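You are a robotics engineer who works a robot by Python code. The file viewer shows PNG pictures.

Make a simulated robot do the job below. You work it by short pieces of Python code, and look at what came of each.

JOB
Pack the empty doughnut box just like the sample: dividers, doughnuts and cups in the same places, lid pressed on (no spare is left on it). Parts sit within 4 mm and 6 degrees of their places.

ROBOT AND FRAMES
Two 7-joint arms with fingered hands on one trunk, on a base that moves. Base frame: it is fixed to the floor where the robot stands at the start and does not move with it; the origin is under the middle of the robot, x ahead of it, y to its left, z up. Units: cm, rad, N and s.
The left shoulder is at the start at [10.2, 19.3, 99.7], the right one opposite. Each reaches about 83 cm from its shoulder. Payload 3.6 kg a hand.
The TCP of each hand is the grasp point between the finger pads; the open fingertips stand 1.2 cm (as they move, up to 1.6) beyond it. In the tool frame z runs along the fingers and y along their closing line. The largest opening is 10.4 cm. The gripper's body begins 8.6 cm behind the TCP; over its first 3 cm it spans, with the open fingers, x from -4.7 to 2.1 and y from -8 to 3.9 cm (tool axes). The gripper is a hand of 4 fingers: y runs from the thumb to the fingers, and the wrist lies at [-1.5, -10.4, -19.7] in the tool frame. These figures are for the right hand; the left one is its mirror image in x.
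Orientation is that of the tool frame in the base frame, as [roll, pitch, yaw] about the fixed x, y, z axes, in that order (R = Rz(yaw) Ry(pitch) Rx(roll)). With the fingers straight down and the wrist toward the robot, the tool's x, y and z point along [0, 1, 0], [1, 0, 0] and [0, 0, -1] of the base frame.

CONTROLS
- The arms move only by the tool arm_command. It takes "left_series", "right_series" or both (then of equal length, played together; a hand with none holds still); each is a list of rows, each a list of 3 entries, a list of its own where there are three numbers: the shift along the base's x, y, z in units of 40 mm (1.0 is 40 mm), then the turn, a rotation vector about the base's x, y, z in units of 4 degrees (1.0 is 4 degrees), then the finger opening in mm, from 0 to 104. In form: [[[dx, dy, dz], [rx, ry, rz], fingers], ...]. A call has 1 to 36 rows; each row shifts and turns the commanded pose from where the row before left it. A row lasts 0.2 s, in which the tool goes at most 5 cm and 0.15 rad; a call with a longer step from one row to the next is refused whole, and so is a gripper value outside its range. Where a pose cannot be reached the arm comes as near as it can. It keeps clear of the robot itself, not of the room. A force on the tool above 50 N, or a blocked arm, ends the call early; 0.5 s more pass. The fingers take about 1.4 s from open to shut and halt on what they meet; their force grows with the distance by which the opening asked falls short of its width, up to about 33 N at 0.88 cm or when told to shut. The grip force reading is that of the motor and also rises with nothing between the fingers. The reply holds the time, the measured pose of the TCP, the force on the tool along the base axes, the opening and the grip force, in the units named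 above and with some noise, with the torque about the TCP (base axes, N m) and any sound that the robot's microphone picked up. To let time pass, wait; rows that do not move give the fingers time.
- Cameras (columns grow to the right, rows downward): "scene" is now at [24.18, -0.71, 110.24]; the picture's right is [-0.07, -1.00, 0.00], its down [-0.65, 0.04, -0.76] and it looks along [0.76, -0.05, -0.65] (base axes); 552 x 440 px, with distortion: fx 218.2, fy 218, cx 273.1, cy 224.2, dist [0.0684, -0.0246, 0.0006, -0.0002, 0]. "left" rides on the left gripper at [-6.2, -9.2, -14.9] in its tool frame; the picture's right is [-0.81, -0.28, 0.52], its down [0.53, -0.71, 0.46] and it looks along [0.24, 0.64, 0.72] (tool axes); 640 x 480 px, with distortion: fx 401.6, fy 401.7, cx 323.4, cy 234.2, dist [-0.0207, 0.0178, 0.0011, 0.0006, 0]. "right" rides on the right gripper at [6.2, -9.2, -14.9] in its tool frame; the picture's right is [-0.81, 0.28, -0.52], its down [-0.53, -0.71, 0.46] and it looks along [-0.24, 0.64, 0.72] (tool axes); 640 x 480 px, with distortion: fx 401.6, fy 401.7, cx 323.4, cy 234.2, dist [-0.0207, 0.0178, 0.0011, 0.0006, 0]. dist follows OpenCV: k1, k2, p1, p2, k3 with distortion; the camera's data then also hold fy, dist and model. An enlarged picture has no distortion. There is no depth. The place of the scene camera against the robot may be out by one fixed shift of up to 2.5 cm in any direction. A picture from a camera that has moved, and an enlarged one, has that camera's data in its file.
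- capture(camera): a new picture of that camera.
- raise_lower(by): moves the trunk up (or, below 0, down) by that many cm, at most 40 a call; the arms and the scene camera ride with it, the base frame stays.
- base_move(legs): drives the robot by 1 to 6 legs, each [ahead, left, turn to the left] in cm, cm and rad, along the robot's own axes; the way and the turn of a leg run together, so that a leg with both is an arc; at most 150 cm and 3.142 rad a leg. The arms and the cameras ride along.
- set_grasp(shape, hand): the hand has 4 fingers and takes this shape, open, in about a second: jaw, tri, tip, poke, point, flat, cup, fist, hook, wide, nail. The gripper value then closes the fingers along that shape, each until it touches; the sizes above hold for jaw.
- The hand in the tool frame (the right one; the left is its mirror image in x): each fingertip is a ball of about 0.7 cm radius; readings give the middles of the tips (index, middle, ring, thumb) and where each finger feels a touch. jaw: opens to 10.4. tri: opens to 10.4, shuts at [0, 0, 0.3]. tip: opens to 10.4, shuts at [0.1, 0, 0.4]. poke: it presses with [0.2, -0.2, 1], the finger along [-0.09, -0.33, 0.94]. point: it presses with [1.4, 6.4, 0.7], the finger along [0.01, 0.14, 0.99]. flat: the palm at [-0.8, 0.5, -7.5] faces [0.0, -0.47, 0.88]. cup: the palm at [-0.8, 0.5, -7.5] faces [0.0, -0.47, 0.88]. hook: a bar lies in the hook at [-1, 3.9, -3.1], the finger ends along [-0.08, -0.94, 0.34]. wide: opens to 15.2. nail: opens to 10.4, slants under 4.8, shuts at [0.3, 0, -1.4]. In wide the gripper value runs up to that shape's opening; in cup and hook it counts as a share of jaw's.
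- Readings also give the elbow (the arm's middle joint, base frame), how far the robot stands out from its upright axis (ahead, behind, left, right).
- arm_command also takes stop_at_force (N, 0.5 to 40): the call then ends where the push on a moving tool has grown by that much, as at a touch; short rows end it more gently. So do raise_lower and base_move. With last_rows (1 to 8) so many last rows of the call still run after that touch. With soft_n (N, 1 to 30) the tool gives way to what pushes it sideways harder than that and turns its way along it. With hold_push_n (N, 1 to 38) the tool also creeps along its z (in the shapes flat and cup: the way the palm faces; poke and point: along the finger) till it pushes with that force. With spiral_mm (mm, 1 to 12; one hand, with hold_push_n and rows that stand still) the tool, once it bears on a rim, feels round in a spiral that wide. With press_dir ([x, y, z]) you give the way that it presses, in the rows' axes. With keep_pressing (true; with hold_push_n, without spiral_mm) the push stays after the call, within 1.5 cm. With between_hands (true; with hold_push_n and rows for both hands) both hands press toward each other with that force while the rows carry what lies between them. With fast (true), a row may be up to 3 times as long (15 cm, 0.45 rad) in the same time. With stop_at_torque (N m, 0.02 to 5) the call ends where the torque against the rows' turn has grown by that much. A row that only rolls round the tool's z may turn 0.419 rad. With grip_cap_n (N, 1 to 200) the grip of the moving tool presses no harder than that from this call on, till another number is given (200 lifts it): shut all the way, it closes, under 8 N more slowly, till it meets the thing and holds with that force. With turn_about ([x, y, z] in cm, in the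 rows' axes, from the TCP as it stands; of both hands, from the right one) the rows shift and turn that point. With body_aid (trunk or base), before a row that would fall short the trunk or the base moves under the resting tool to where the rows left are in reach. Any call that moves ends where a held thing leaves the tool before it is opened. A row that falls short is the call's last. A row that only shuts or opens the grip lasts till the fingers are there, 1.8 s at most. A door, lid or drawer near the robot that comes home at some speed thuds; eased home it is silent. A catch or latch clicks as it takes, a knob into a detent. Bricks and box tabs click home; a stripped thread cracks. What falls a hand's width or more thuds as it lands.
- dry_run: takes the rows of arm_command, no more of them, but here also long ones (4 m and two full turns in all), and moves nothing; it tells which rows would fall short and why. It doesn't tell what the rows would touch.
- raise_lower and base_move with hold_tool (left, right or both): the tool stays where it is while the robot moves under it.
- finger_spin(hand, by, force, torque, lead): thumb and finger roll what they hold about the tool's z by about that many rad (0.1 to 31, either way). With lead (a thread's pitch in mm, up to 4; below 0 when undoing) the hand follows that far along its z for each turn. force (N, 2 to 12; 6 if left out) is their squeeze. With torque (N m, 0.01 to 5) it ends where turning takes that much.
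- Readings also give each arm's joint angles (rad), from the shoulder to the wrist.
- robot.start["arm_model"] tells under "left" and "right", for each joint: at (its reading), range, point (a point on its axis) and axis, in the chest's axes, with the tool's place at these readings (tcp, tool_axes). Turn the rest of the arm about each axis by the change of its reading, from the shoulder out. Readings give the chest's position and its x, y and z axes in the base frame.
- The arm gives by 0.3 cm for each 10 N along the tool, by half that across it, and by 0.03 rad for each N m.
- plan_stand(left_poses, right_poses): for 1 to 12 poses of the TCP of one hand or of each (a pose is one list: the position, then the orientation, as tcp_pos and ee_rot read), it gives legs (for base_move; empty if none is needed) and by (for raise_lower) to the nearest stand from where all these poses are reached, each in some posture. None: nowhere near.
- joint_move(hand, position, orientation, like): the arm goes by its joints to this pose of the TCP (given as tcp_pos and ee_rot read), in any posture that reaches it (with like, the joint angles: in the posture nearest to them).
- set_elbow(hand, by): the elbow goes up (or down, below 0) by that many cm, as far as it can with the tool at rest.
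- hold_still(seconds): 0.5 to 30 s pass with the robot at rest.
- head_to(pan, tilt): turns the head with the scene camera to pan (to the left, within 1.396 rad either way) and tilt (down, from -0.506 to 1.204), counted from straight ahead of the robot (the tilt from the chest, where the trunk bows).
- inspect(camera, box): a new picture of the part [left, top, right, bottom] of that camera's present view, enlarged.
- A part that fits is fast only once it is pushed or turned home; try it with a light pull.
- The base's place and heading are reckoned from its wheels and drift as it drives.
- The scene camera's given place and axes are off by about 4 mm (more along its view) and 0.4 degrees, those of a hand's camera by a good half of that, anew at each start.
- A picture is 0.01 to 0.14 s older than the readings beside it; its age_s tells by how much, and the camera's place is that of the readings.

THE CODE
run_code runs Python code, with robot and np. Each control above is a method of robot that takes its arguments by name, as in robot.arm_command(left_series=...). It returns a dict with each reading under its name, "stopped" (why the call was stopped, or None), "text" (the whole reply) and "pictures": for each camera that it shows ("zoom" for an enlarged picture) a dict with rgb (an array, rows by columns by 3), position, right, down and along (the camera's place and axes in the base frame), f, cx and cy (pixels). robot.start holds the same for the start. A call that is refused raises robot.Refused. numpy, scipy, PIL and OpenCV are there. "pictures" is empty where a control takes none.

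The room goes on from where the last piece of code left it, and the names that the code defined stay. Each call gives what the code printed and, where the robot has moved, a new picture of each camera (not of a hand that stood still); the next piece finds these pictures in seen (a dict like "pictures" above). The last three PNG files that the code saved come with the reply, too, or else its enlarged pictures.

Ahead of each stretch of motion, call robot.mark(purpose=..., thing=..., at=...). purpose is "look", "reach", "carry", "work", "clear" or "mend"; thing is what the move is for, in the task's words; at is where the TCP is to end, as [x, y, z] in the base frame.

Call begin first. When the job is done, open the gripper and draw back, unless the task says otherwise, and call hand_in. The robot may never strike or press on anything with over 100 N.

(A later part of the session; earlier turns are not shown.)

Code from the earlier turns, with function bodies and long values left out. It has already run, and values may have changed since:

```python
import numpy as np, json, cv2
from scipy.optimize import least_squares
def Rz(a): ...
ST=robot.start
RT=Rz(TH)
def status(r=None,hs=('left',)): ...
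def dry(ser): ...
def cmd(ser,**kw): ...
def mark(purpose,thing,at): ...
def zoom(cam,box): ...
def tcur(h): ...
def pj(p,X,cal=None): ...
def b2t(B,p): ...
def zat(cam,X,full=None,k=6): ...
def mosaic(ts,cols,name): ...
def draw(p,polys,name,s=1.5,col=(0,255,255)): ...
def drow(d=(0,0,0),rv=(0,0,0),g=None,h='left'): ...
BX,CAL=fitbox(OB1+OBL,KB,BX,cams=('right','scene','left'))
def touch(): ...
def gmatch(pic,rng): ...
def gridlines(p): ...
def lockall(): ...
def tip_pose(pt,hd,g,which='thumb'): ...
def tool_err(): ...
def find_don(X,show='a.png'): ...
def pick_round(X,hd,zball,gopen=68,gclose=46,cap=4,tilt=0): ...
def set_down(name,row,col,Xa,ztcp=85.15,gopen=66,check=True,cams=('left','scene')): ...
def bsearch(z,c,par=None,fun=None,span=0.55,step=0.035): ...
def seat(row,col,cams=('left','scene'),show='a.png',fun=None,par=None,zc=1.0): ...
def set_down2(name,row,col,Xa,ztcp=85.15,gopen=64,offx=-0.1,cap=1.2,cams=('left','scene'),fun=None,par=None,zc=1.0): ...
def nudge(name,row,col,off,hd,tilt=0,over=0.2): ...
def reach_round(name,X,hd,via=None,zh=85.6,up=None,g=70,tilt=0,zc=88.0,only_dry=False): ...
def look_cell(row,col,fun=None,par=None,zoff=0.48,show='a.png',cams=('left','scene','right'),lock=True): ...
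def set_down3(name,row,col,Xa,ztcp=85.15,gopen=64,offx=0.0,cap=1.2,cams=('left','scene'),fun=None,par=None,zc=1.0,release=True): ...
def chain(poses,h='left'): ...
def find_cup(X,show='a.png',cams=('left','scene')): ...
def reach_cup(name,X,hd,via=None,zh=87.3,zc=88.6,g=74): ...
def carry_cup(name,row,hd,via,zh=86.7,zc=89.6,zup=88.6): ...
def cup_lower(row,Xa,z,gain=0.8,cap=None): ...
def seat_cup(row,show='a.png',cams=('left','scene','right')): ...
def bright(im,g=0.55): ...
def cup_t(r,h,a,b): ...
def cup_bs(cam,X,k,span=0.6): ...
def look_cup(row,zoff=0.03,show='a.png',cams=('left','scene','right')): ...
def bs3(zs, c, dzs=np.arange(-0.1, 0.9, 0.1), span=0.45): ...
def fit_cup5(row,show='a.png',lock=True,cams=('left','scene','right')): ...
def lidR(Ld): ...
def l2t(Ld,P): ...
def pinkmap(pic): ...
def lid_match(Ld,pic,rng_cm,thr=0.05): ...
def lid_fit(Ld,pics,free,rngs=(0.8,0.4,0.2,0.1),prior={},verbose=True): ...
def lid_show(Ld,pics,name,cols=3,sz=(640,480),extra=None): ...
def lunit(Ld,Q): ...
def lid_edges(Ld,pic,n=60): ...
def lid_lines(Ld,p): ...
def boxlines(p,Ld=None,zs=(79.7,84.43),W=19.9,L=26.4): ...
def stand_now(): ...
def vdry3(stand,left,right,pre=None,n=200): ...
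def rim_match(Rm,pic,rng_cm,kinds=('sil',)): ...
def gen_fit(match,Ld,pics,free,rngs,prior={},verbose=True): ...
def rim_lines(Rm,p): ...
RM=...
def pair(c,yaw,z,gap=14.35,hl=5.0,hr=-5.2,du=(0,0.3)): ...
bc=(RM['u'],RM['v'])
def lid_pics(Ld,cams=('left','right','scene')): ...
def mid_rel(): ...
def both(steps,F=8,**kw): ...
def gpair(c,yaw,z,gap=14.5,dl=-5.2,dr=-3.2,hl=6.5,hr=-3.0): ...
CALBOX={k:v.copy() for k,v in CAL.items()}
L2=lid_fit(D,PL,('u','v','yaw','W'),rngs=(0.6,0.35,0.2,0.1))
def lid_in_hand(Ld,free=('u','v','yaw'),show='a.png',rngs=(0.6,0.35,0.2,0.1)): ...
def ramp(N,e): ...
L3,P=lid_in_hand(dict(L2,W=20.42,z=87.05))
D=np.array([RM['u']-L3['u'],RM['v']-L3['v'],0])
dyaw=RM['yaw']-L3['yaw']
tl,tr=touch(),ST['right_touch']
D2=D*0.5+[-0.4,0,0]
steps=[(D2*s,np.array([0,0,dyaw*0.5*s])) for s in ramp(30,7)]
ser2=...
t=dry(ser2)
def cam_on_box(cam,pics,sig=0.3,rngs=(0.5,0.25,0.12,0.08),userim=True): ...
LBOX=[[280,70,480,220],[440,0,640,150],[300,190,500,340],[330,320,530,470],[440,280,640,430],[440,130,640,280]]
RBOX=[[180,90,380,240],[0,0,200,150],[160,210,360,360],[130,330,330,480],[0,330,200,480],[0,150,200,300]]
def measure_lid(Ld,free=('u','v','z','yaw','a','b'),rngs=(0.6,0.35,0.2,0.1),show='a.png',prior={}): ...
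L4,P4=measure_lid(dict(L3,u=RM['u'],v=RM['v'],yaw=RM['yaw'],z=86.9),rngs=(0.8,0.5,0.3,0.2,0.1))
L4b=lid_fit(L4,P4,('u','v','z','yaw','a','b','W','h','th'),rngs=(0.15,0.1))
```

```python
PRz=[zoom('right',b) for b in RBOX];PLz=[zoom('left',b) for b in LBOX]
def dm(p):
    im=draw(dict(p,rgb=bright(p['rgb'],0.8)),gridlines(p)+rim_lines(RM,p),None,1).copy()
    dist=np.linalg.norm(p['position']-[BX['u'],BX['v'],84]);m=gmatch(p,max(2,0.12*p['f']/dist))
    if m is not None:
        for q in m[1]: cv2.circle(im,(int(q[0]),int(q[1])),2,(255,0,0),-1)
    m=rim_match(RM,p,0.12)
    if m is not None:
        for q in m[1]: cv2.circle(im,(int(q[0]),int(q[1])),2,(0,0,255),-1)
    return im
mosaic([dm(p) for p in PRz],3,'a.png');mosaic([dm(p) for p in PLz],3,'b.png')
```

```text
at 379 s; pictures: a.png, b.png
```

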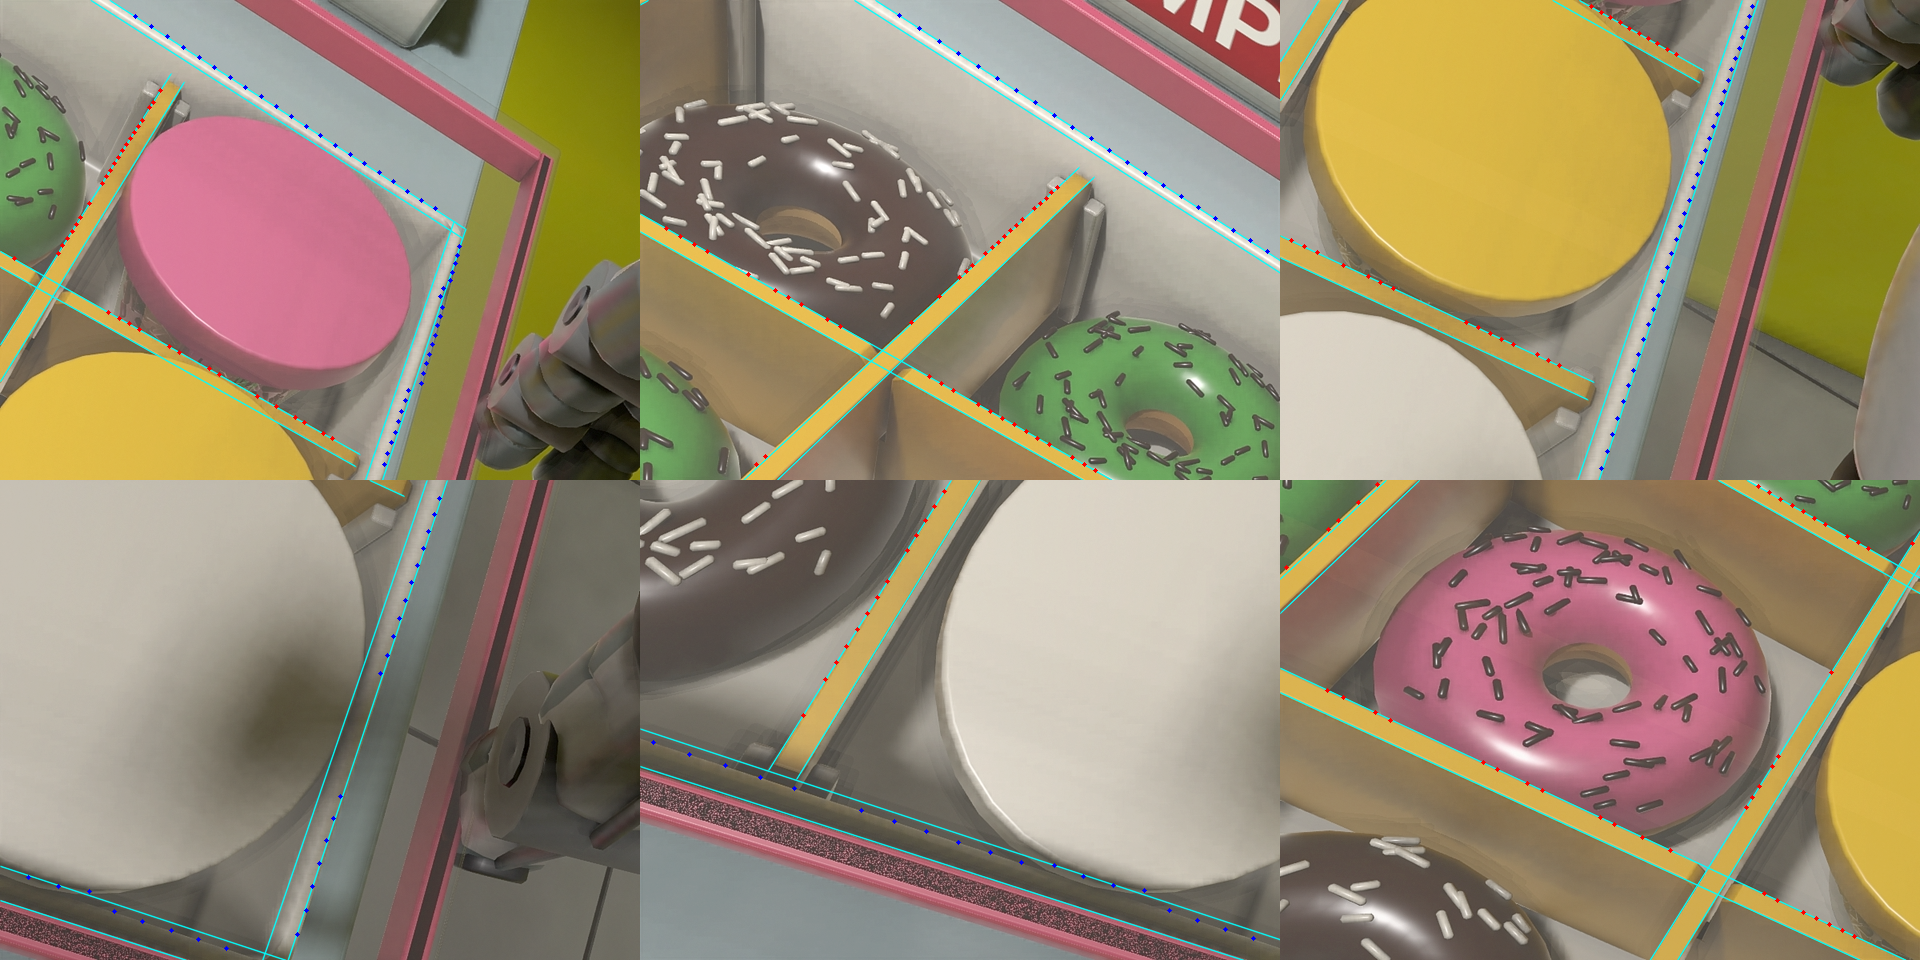

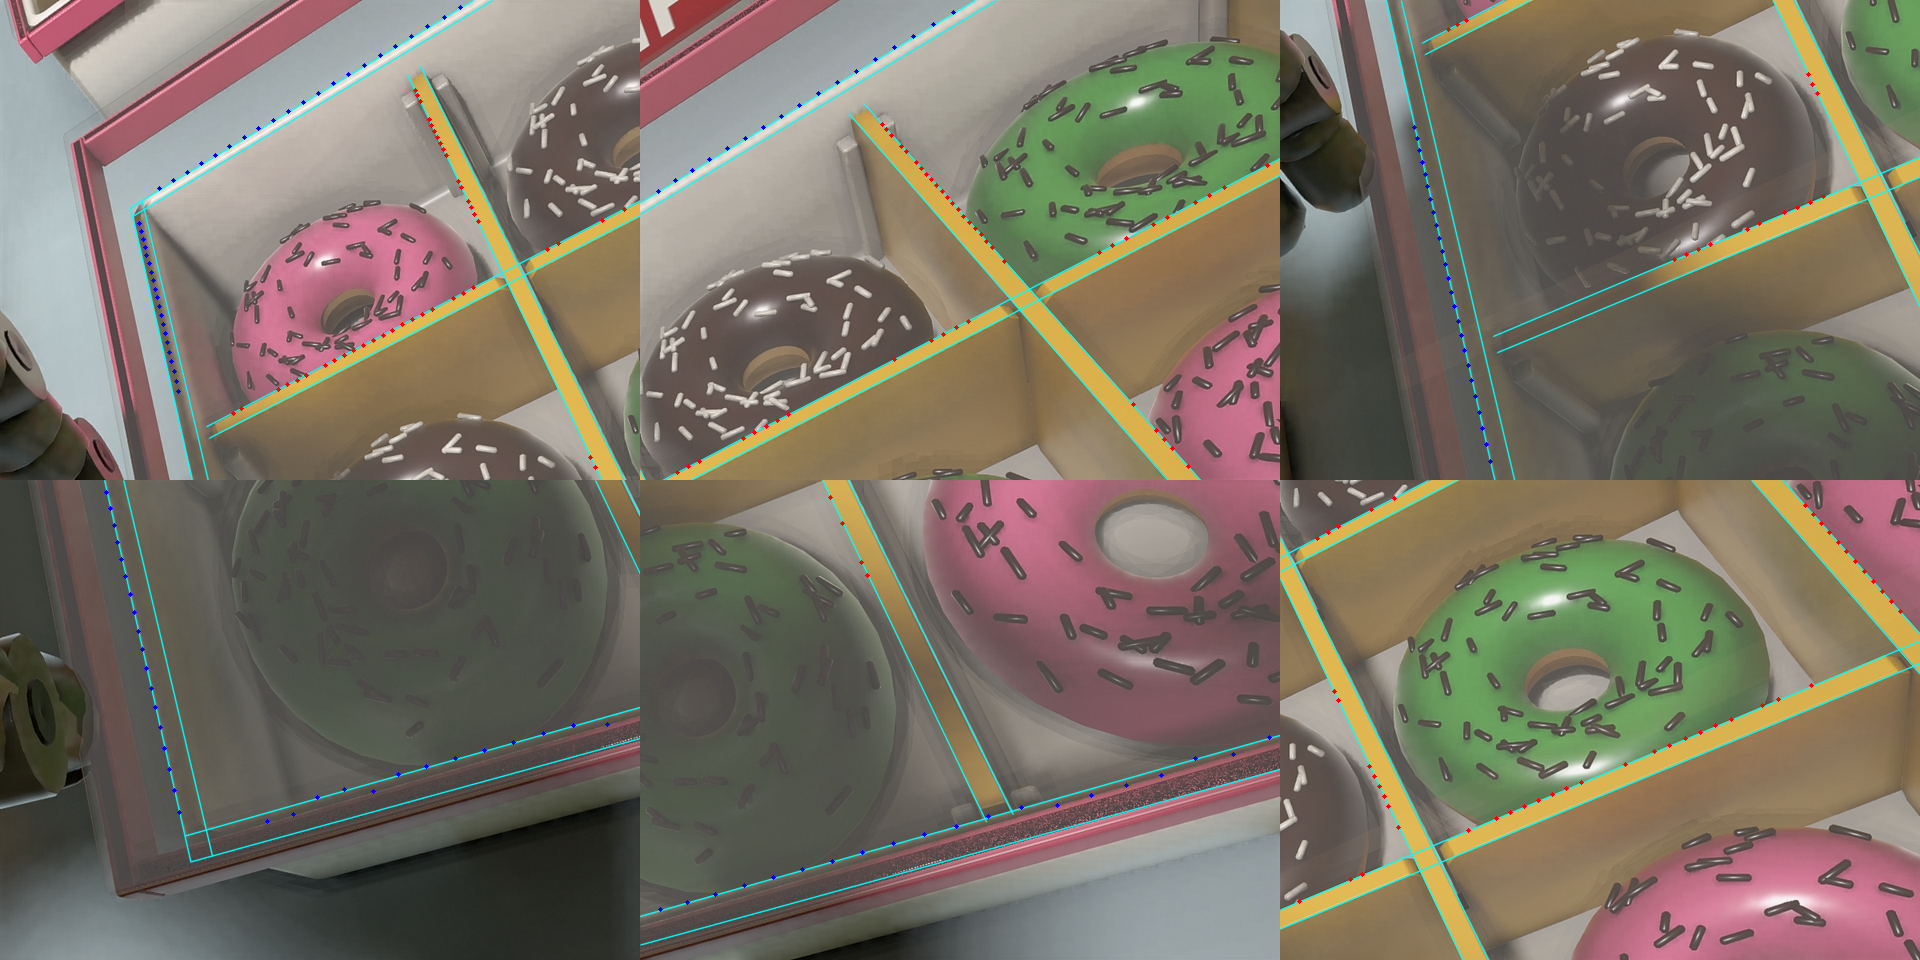

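```python
P5=PLz[:5]+PRz[:5]
def rep(D):
    o=Rz(-np.radians(RM['yaw']))@np.array([D['u']-RM['u'],D['v']-RM['v'],0])
    print('   du,dv',o[:2],'dyaw %.2f'%(D['yaw']-RM['yaw']),'W %.2f th %.2f'%(D['W'],D['th']),'a,b %.2f %.2f'%(D['a'],D['b']),'FL,FR,NL,NR',lunit(D,[[1,1,-1],[1,-1,-1],[-1,1,-1],[-1,-1,-1]])[:,2]-RM['z'])
for userim,sig in ((False,0.3),(False,0.1),(True,0.1)):
    CAL.update({k:v.copy() for k,v in CALBOX.items()})
    cam_on_box('left',PLz,sig=sig,userim=userim);cam_on_box('right',PRz,sig=sig,userim=userim)
    for W in (None,20.7,20.5):
        D=lid_fit(dict(L4b,W=W or 20.7,th=0.3,h=0.75),P5,('u','v','z','yaw','a','b')+(() if W else ('W',)),rngs=(0.3,0.15,0.1),verbose=False);rep(D)
```

```text
left n 163 in<.04 1.00 [ 0.154  0.473  0.054 -0.17   0.039  0.346]
right n 161 in<.04 1.00 [-0.226  0.075 -0.258 -0.043 -0.001  0.129]
   du,dv [ 0.059 -0.196] dyaw 0.30 W 20.63 th 0.30 a,b -0.83 0.11 FL,FR,NL,NR [1.273 1.664 1.312 1.703]
   du,dv [ 0.111 -0.196] dyaw 0.31 W 20.70 th 0.30 a,b -0.81 0.02 FL,FR,NL,NR [1.214 1.597 1.222 1.606]
   du,dv [-0.043 -0.195] dyaw 0.27 W 20.50 th 0.30 a,b -0.87 0.27 FL,FR,NL,NR [1.388 1.796 1.484 1.892]
left n 168 in<.04 1.00 [ 0.101  0.459  0.045 -0.132 -0.06   0.301]
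right n 159 in<.04 1.00 [-0.23   0.06  -0.276 -0.008 -0.029  0.152]
   du,dv [ 0.036 -0.185] dyaw 0.25 W 20.62 th 0.30 a,b -0.89 0.22 FL,FR,NL,NR [1.28  1.699 1.358 1.777]
   du,dv [ 0.096 -0.185] dyaw 0.26 W 20.70 th 0.30 a,b -0.87 0.12 FL,FR,NL,NR [1.211 1.623 1.255 1.668]
   du,dv [-0.062 -0.183] dyaw 0.21 W 20.50 th 0.30 a,b -0.93 0.36 FL,FR,NL,NR [1.386 1.825 1.516 1.955]
left n 275 in<.04 0.99 [ 0.109  0.439  0.072 -0.084 -0.091  0.3  ]
right n 310 in<.04 0.76 [-0.22   0.036 -0.248  0.046  0.02   0.185]
   du,dv [ 0.04 -0.19] dyaw 0.27 W 20.60 th 0.30 a,b -0.90 0.28 FL,FR,NL,NR [1.26  1.684 1.362 1.786]
   du,dv [ 0.118 -0.191] dyaw 0.28 W 20.70 th 0.30 a,b -0.87 0.16 FL,FR,NL,NR [1.171 1.582 1.227 1.638]
   du,dv [-0.039 -0.189] dyaw 0.24 W 20.50 th 0.30 a,b -0.93 0.40 FL,FR,NL,NR [1.347 1.784 1.489 1.927]
at 379 s; pictures: none, as the robot has not moved
```

```python
def both2(steps,ctr,F=20,**kw):
    ser={'left_series':[drow(d,rv) for d,rv in steps],'right_series':[drow(d,rv,h='right') for d,rv in steps]}
    pr_,_=tcur('right');ta=[float(a) for a in RT@(np.array(ctr,float)-pr_)]
    r=cmd(ser,hold_push_n=F,between_hands=True,turn_about=ta,**kw);status(r,('left','right'));print([l for l in r['text'].split('\n') if 'touch' in l or 'mean' in l]);return r
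def meas(L,show='a.png'):
    global P5
    PLz=[zoom('left',b) for b in LBOX];PRz=[zoom('right',b) for b in RBOX];P5=PLz[:5]+PRz[:5]
    cam_on_box('left',PLz,sig=0.15,userim=False);cam_on_box('right',PRz,sig=0.15,userim=False)
    D=lid_fit(dict(L,W=20.63,th=0.3,h=0.75),P5,('u','v','z','yaw','a','b'),rngs=(0.5,0.3,0.15,0.1));rep(D)
    E=lid_fit(D,P5,('u','v','z','yaw','a','b','W'),rngs=(0.15,0.1),verbose=False);rep(E)
    if show: mosaic([cv2.resize(draw(dict(p,rgb=bright(p['rgb'],0.7)),lid_lines(D,p)+rim_lines(RM,p),None,1),(600,450)) for p in (PLz[0],PLz[2],PLz[3],PRz[0],PRz[2],PRz[3])],3,show)
    return D
d=np.array([-0.05,0.19,-1.05]);rv=np.array([0.87,-0.17,-0.28])
r=both2([(d*s,rv*s) for s in ramp(7,3)],[61.5,-60.3,86.3])
L5=meas(dict(L4b,u=RM['u'],v=RM['v'],yaw=RM['yaw'],a=0,b=0,z=85.6))
```

```text
>> left joints allow a turn about the tool's z of: [2.967, 0.0] | right joints allow a turn about the tool's z of: [1.396, 0.0]
left t 381.2 p [ 57.443 -46.289  86.159] hd/tilt/roll [7.109 0.383 1.416] F [-1.825 19.849 -0.7  ] M [0.077 0.093 0.17 ] w 6.17 gf 0.4
right t 381.2 p [ 58.79  -74.339  85.841] hd/tilt/roll [-6.445  0.572  0.393] F [  1.006 -20.975  -0.8  ] M [ 0.014 -0.024 -0.25 ] w 9.32 gf 0.1
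['left_touch: [[-0.94, 3.79, 0.28], -, -, [0.28, -3.77, 0.23]]', 'right_touch: [[0.92, 5.22, 0.09], -, -, [0.05, -5.33, -0.04]]']
left n 158 in<.04 1.00 [ 0.045  0.433  0.157 -0.156  0.006  0.298]
right n 155 in<.04 1.00 [-0.151 -0.021 -0.396  0.033 -0.037  0.07 ]
{'u': 61.421, 'v': -60.107, 'z': 85.604, 'yaw': -1.576, 'W': 20.63, 'dL': 6.5, 'h': 0.75, 'th': 0.3, 'a': -0.318, 'b': 0.199, 'useot': 1.0} n [75, 12, 40, 29, 13, 73, 21, 49, 32] in<.04 0.98
   du,dv [-0.039  0.01 ] dyaw -0.35 W 20.63 th 0.30 a,b -0.32 0.20 FL,FR,NL,NR [0.345 0.496 0.417 0.568]
   du,dv [-0.04  0.01] dyaw -0.35 W 20.63 th 0.30 a,b -0.33 0.20 FL,FR,NL,NR [0.345 0.499 0.415 0.569]
at 381 s; pictures: scene, right, left, a.png
```

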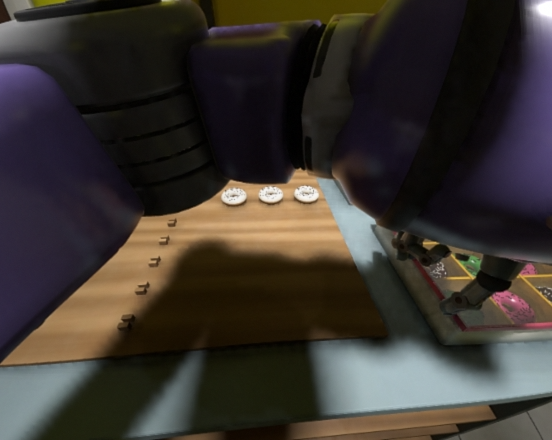

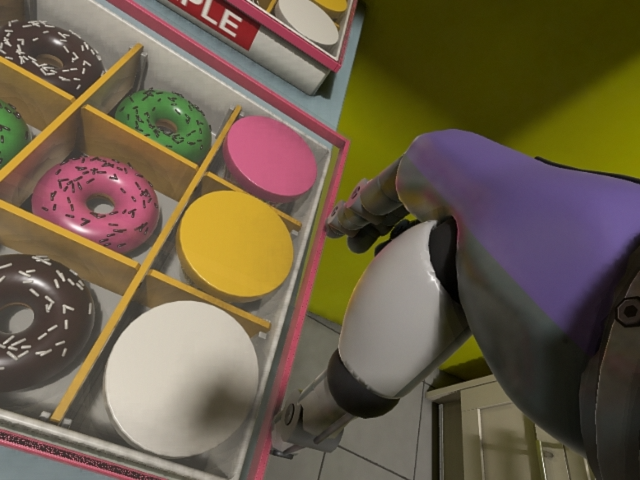

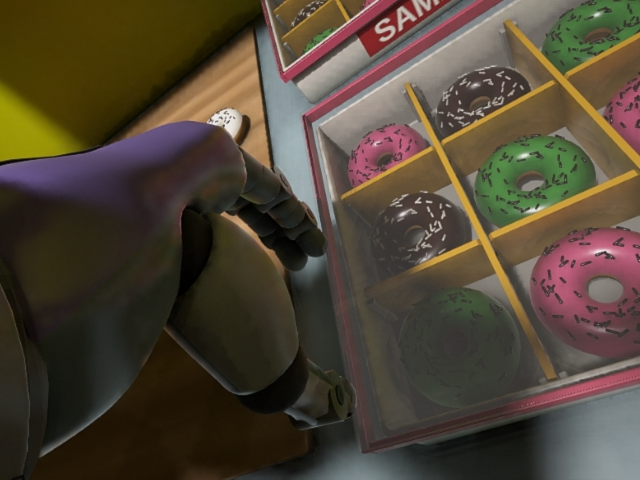

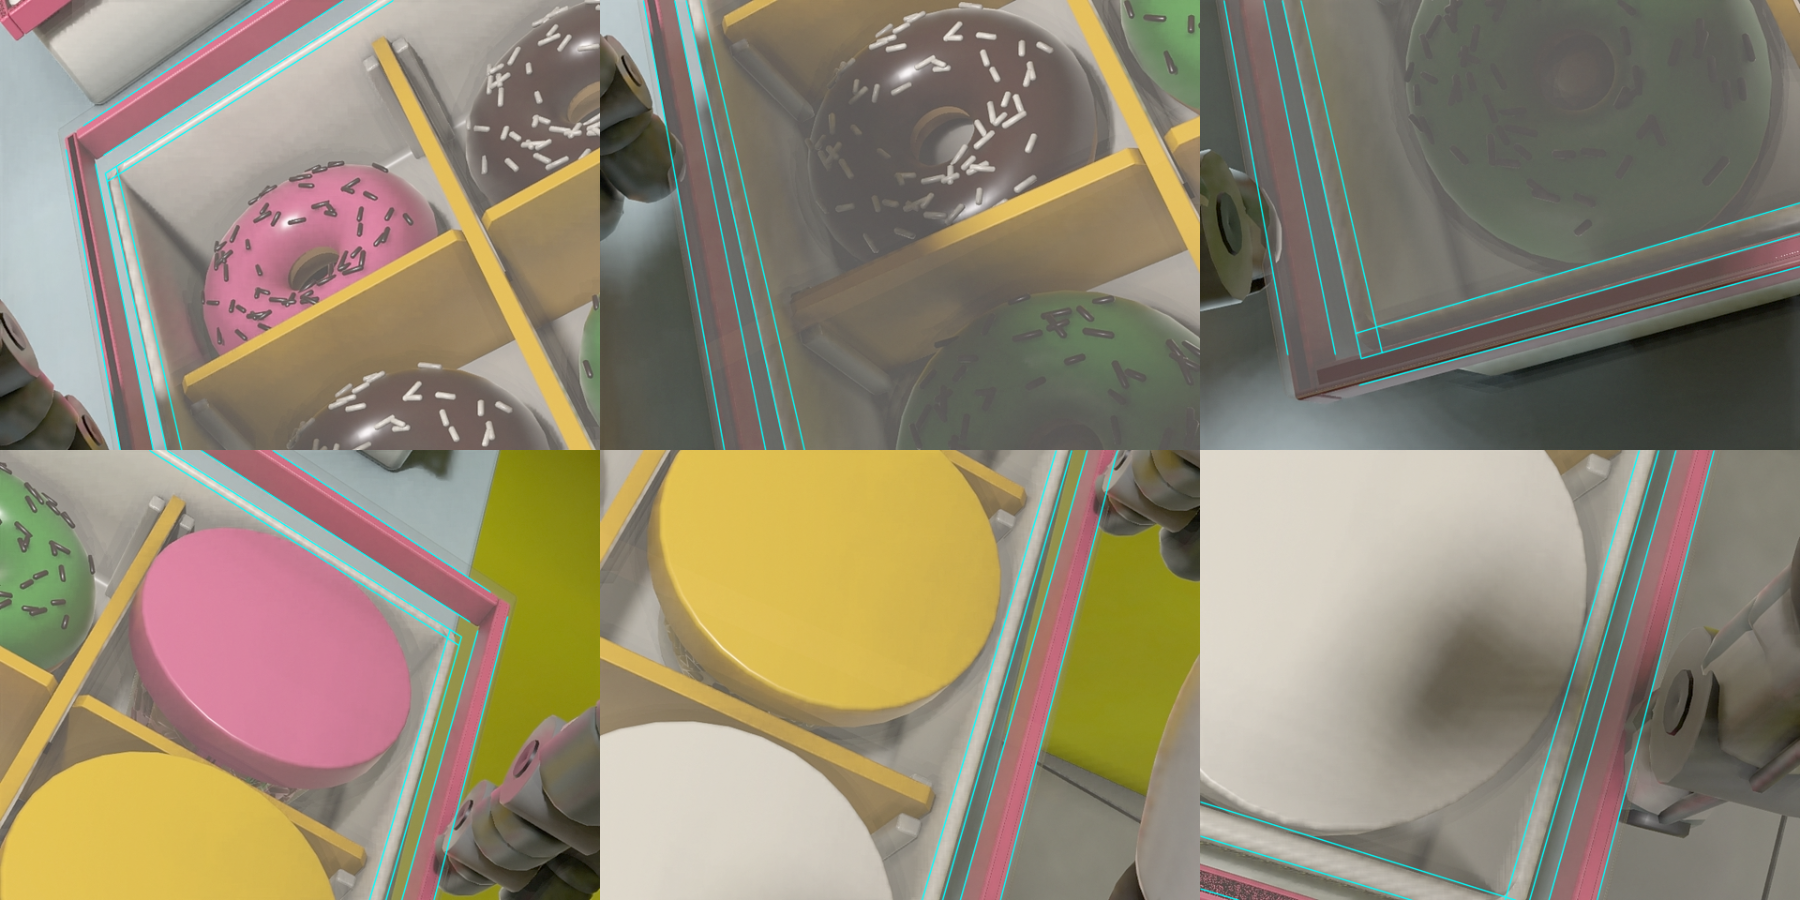

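```python
d=np.array([0.03,0.0,-0.75]);rv=np.array([0.15,-0.1,0.2])
r=both2([(d*s,rv*s) for s in ramp(7,2.5)]+[(np.zeros(3),np.zeros(3))]*2,[61.45,-60.1,85.2])
L6=meas(dict(L5,z=84.9))
```

```text
>> left joints allow a turn about the tool's z of: [2.967, 0.0] | right joints allow a turn about the tool's z of: [1.396, 0.0]
left t 383.1 p [ 57.511 -46.198  85.44 ] hd/tilt/roll [7.481 0.643 2.011] F [ 0.578 19.93  -1.3  ] M [0.086 0.049 0.21 ] w 6.16 gf 0.5
right t 383.1 p [ 58.824 -74.284  85.014] hd/tilt/roll [-6.276  0.522  0.952] F [  1.25  -20.834   0.1  ] M [-0.026  0.017 -0.2  ] w 8.93 gf 0.0
['left_mean force: [-5.12, 19.23, -0.36]', 'left_touch: [[-0.89, 3.74, 0.34], -, -, [0.23, -3.81, 0.21]]', 'right_mean force: [6.58, -19.7, 0.59]', 'right_touch: [[1.17, 5.36, 0.0], -, -, [0.14, -5.13, -0.03]]']
left n 152 in<.04 1.00 [ 0.096  0.519  0.073 -0.179 -0.01   0.323]
right n 149 in<.04 1.00 [-0.137  0.047 -0.361  0.013 -0.035  0.123]
{'u': 61.598, 'v': -60.121, 'z': 84.781, 'yaw': -0.735, 'W': 20.63, 'dL': 6.5, 'h': 0.75, 'th': 0.3, 'a': 0.462, 'b': -1.361, 'useot': 1.0} n [38, 7, 9, 10, 13, 72, 11, 48, 27, 13] in<.04 0.89
   du,dv [ 0.138 -0.001] dyaw 0.49 W 20.63 th 0.30 a,b 0.46 -1.36 FL,FR,NL,NR [-0.012 -0.23  -0.501 -0.72 ]
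   du,dv [0.191 0.006] dyaw 0.48 W 20.71 th 0.30 a,b 0.49 -1.43 FL,FR,NL,NR [-0.073 -0.304 -0.589 -0.82 ]
at 383 s; pictures: scene, right, left, a.png
```

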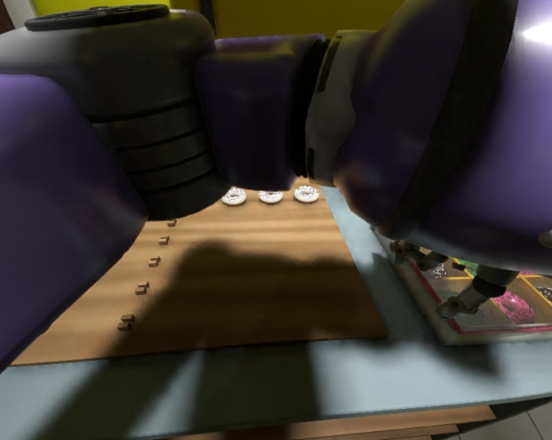

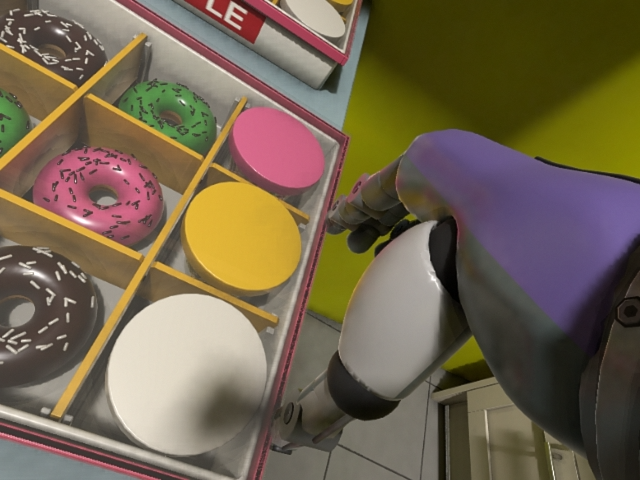

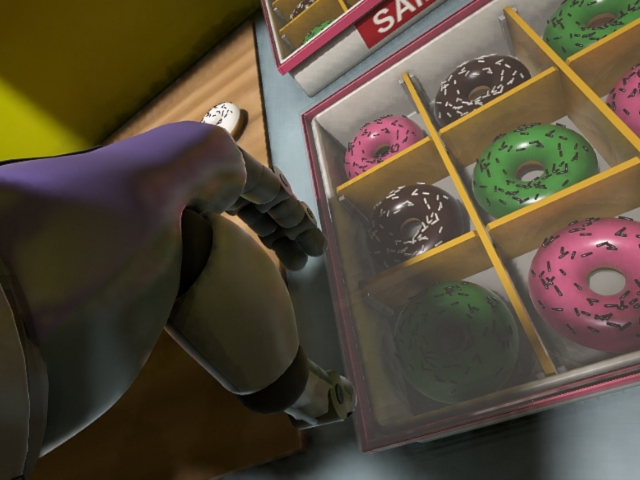

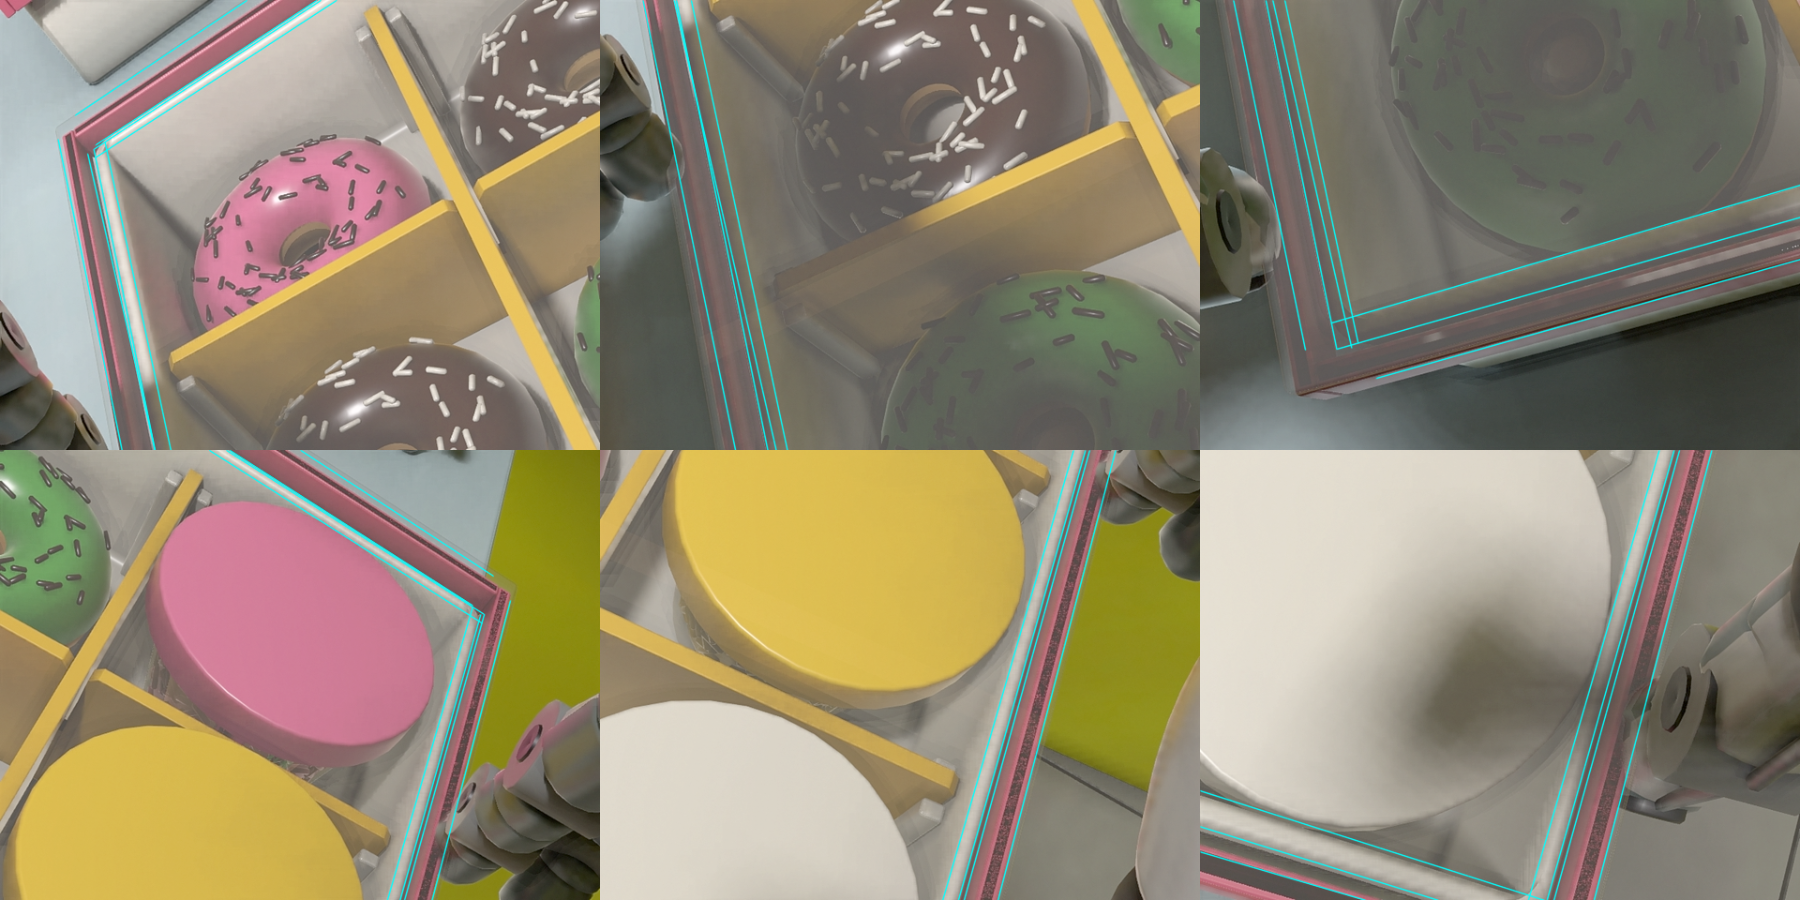

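```python
L6=meas(dict(L5,z=84.85,useib=0))
```

```text
left n 151 in<.04 1.00 [ 0.102  0.531  0.076 -0.208  0.001  0.343]
right n 152 in<.04 1.00 [-0.142  0.052 -0.357 -0.002 -0.043  0.124]
{'u': 61.517, 'v': -60.017, 'z': 84.841, 'yaw': -1.155, 'W': 20.63, 'dL': 6.5, 'h': 0.75, 'th': 0.3, 'a': -0.084, 'b': -0.243, 'useot': 1.0, 'useib': 0.0} n [36, 4, 14, 17, 11, 34, 8, 22, 14] in<.04 0.99
   du,dv [0.055 0.101] dyaw 0.07 W 20.63 th 0.30 a,b -0.08 -0.24 FL,FR,NL,NR [-0.283 -0.243 -0.37  -0.33 ]
   du,dv [0.003 0.101] dyaw 0.04 W 20.57 th 0.30 a,b -0.12 -0.19 FL,FR,NL,NR [-0.233 -0.178 -0.3   -0.245]
at 383 s; pictures: a.png
```

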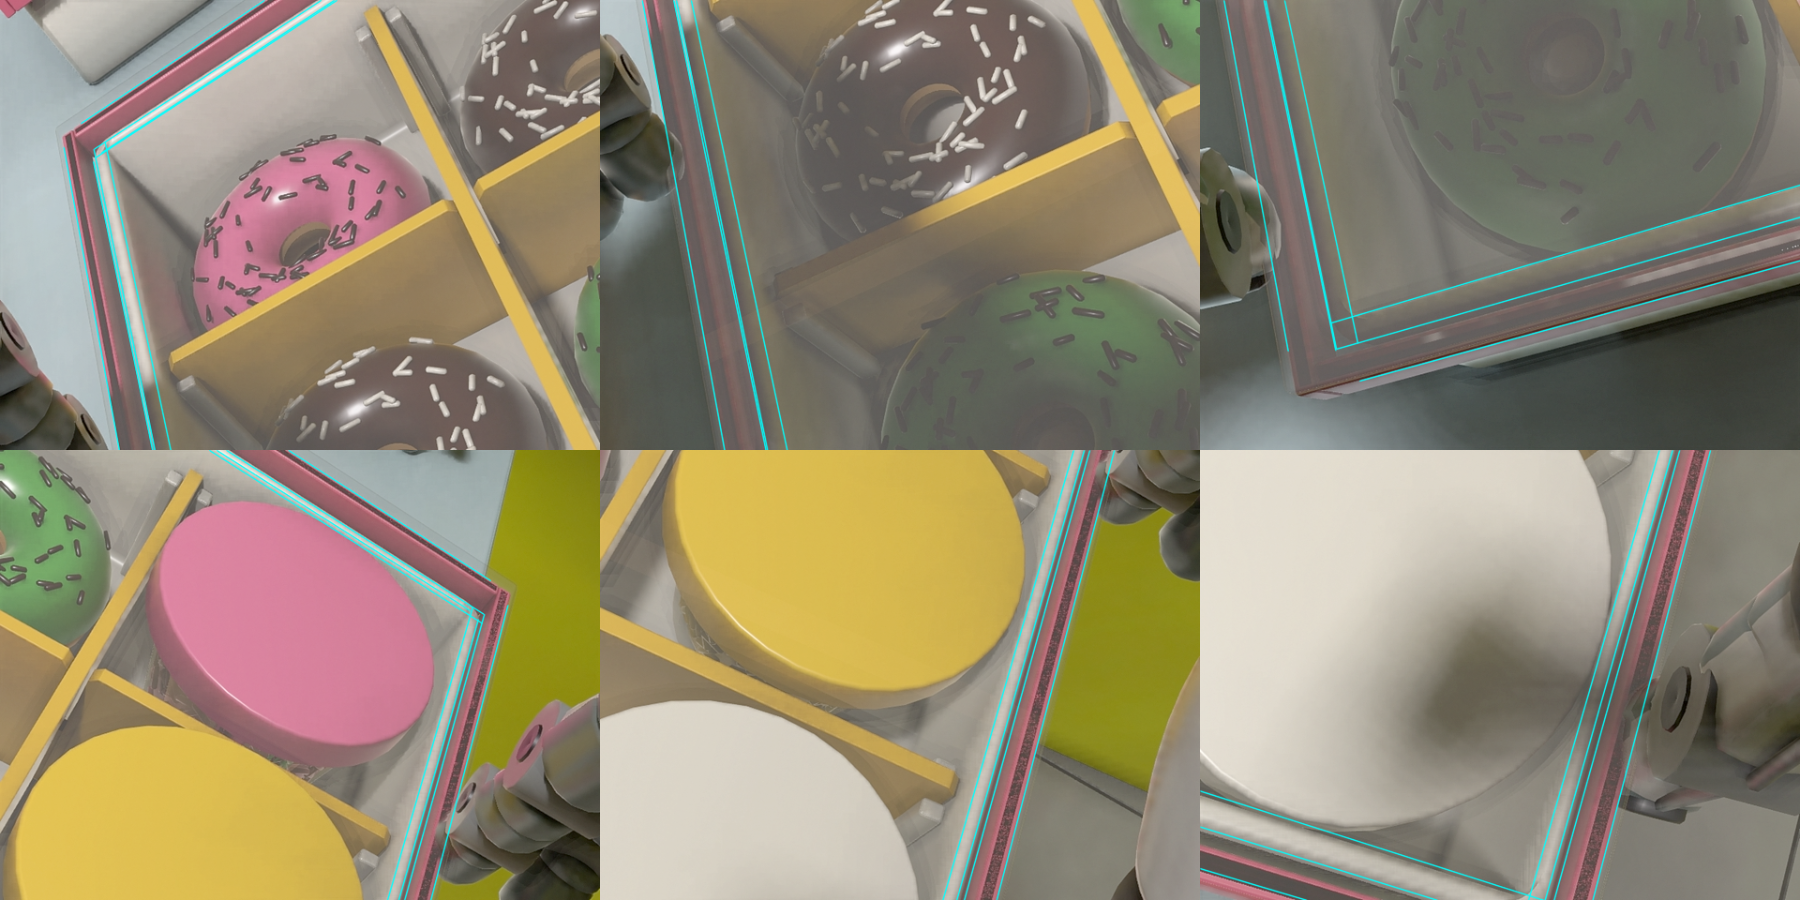

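```python
mark('work','lid',tcur('left')[0]-[0,0,0.5])
d=np.array([0,-0.04,-0.7])
r=both2([(d*s,np.zeros(3)) for s in ramp(7,2.0)]+[(np.zeros(3),np.zeros(3))]*3,[61.45,-60.1,84.6])
L7=meas(dict(L6,z=84.45))
```

```text
>> left joints allow a turn about the tool's z of: [2.967, 0.0] | right joints allow a turn about the tool's z of: [1.396, 0.0]
left t 385.6 p [ 57.411 -46.192  84.962] hd/tilt/roll [7.546 0.641 1.772] F [-1.696 20.332  3.3  ] M [0.04  0.072 0.21 ] w 6.11 gf 0.7
right t 385.6 p [ 58.886 -74.419  84.612] hd/tilt/roll [-5.956  0.788  0.907] F [  2.894 -19.721   5.4  ] M [ 0.028 -0.09  -0.2  ] w 9.11 gf 0.0
['left_mean force: [-5.68, 19.56, 3.48]', 'left_touch: [[-0.84, 3.89, 0.23], -, -, [0.29, -3.78, 0.09]]', 'right_mean force: [6.93, -18.97, 4.4]', 'right_touch: [[0.97, 5.07, -0.01], -, -, [0.22, -5.35, -0.14]]']
left n 142 in<.04 1.00 [ 0.096  0.371  0.078 -0.362 -0.008  0.256]
right n 135 in<.04 1.00 [-0.203 -0.03  -0.26   0.024 -0.034  0.055]
{'u': 61.432, 'v': -60.098, 'z': 84.5, 'yaw': -1.388, 'W': 20.63, 'dL': 6.5, 'h': 0.75, 'th': 0.3, 'a': 0.073, 'b': -0.439, 'useot': 1.0, 'useib': 0.0} n [36, 4, 17, 22, 12, 32, 8, 21, 13, 8] in<.04 0.99
   du,dv [-0.028  0.018] dyaw -0.16 W 20.63 th 0.30 a,b 0.07 -0.44 FL,FR,NL,NR [-0.551 -0.585 -0.709 -0.743]
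   du,dv [-0.158  0.008] dyaw -0.11 W 20.43 th 0.30 a,b 0.07 -0.20 FL,FR,NL,NR [-0.388 -0.422 -0.458 -0.491]
at 386 s; pictures: scene, right, left, a.png
```

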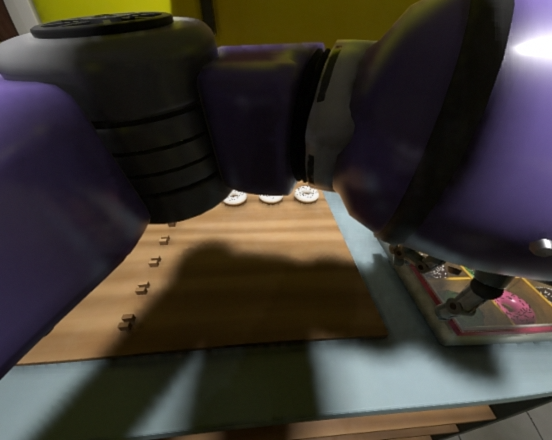

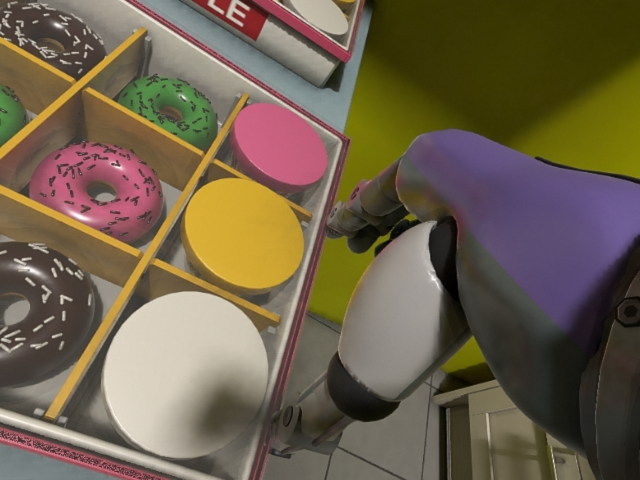

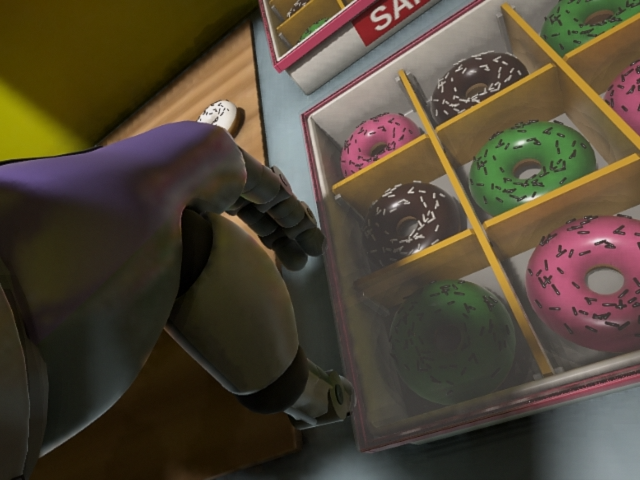

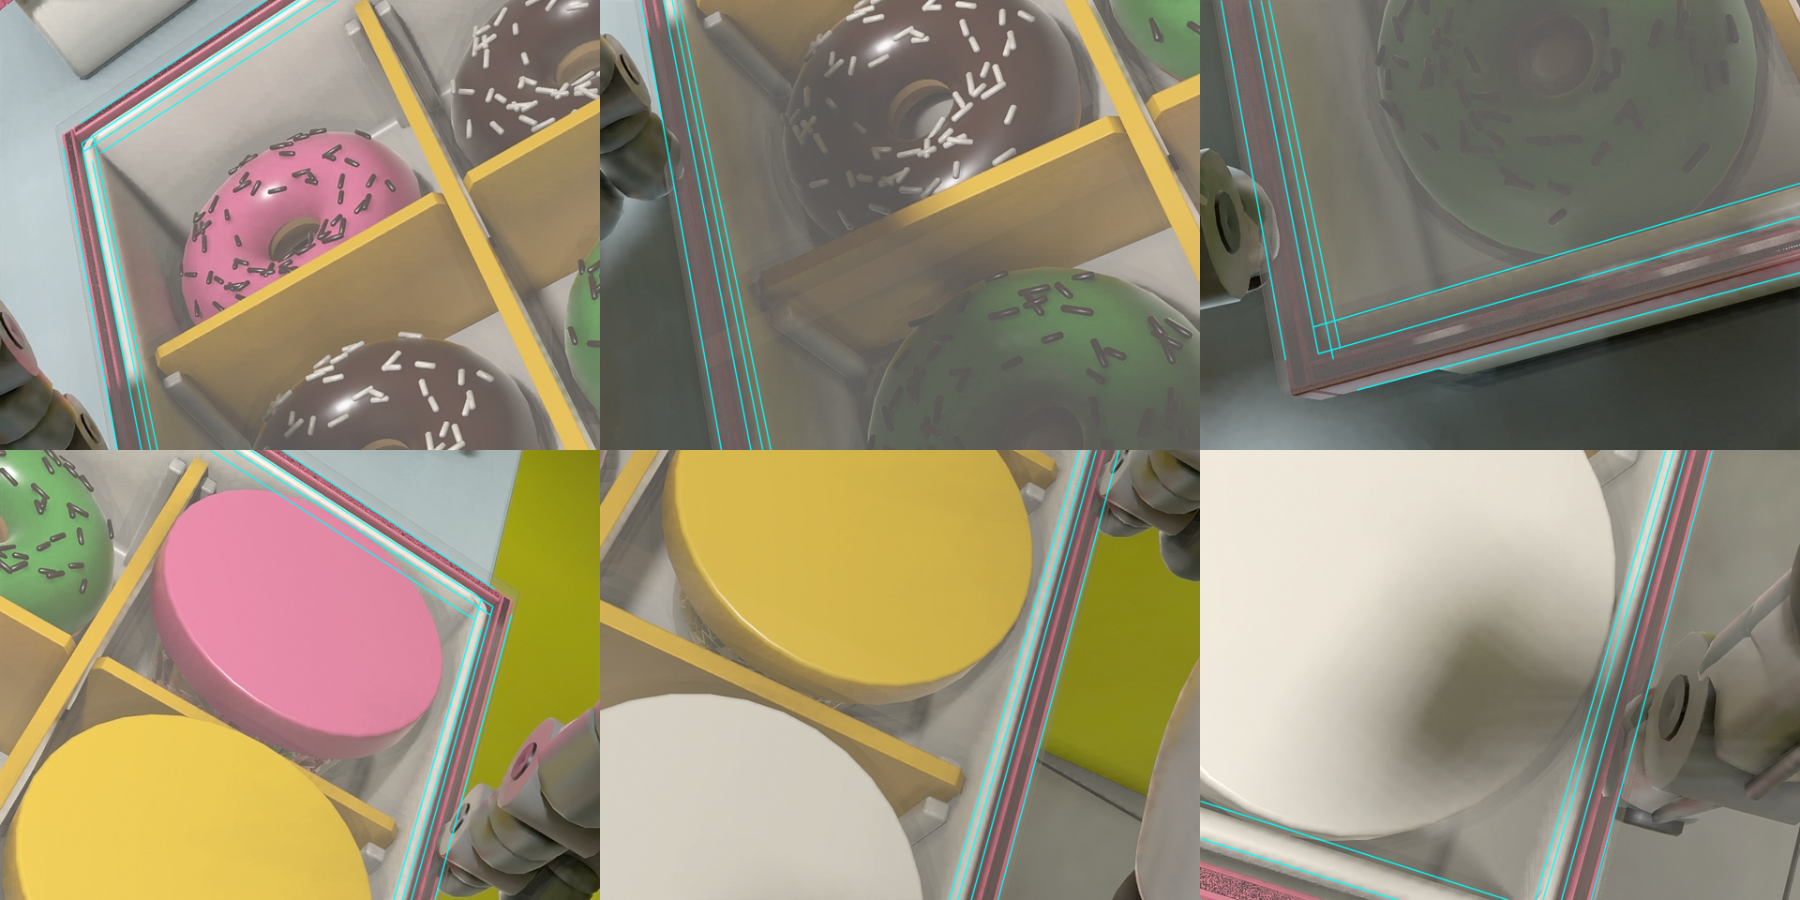

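```python
d=np.array([0,0,-0.4])
r=both2([(d*s,np.array([0,0.3,0])*s) for s in ramp(5,1.5)]+[(np.zeros(3),np.zeros(3))]*3,[61.45,-60.1,84.3],F=24)
L8=meas(dict(L7,z=84.42))
```

```text
>> left joints allow a turn about the tool's z of: [2.967, 0.0] | right joints allow a turn about the tool's z of: [1.396, 0.0]
left t 387.7 p [ 57.381 -46.256  84.725] hd/tilt/roll [7.754 0.678 1.832] F [-1.638 25.182  7.9  ] M [-0.013  0.066  0.25 ] w 6.12 gf 0.9
right t 387.7 p [ 58.953 -74.203  84.466] hd/tilt/roll [-6.054  0.626  0.712] F [  1.292 -24.157   8.2  ] M [ 0.055 -0.066 -0.26 ] w 9.1 gf 0.1
['left_mean force: [-7.3, 22.85, 8.31]', 'left_touch: [[-0.65, 3.94, 0.2], -, -, [0.44, -3.91, 0.02]]', 'right_mean force: [5.53, -22.38, 7.91]', 'right_touch: [[1.06, 5.37, -0.2], -, -, [0.16, -5.09, -0.21]]']
left n 175 in<.04 1.00 [ 0.13   0.278  0.081 -0.403  0.017  0.35 ]
right n 150 in<.04 1.00 [-0.15   0.135 -0.286  0.115 -0.045 -0.051]
{'u': 61.517, 'v': -60.098, 'z': 84.445, 'yaw': -1.059, 'W': 20.63, 'dL': 6.5, 'h': 0.75, 'th': 0.3, 'a': 0.048, 'b': -0.718, 'useot': 1.0, 'useib': 0.0} n [38, 4, 17, 22, 12, 31, 7, 22, 14, 11] in<.04 0.99
   du,dv [0.057 0.02 ] dyaw 0.17 W 20.63 th 0.30 a,b 0.05 -0.72 FL,FR,NL,NR [-0.562 -0.585 -0.82  -0.843]
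   du,dv [-0.096  0.007] dyaw 0.23 W 20.39 th 0.30 a,b 0.05 -0.45 FL,FR,NL,NR [-0.371 -0.395 -0.531 -0.554]
at 388 s; pictures: scene, a.png
```

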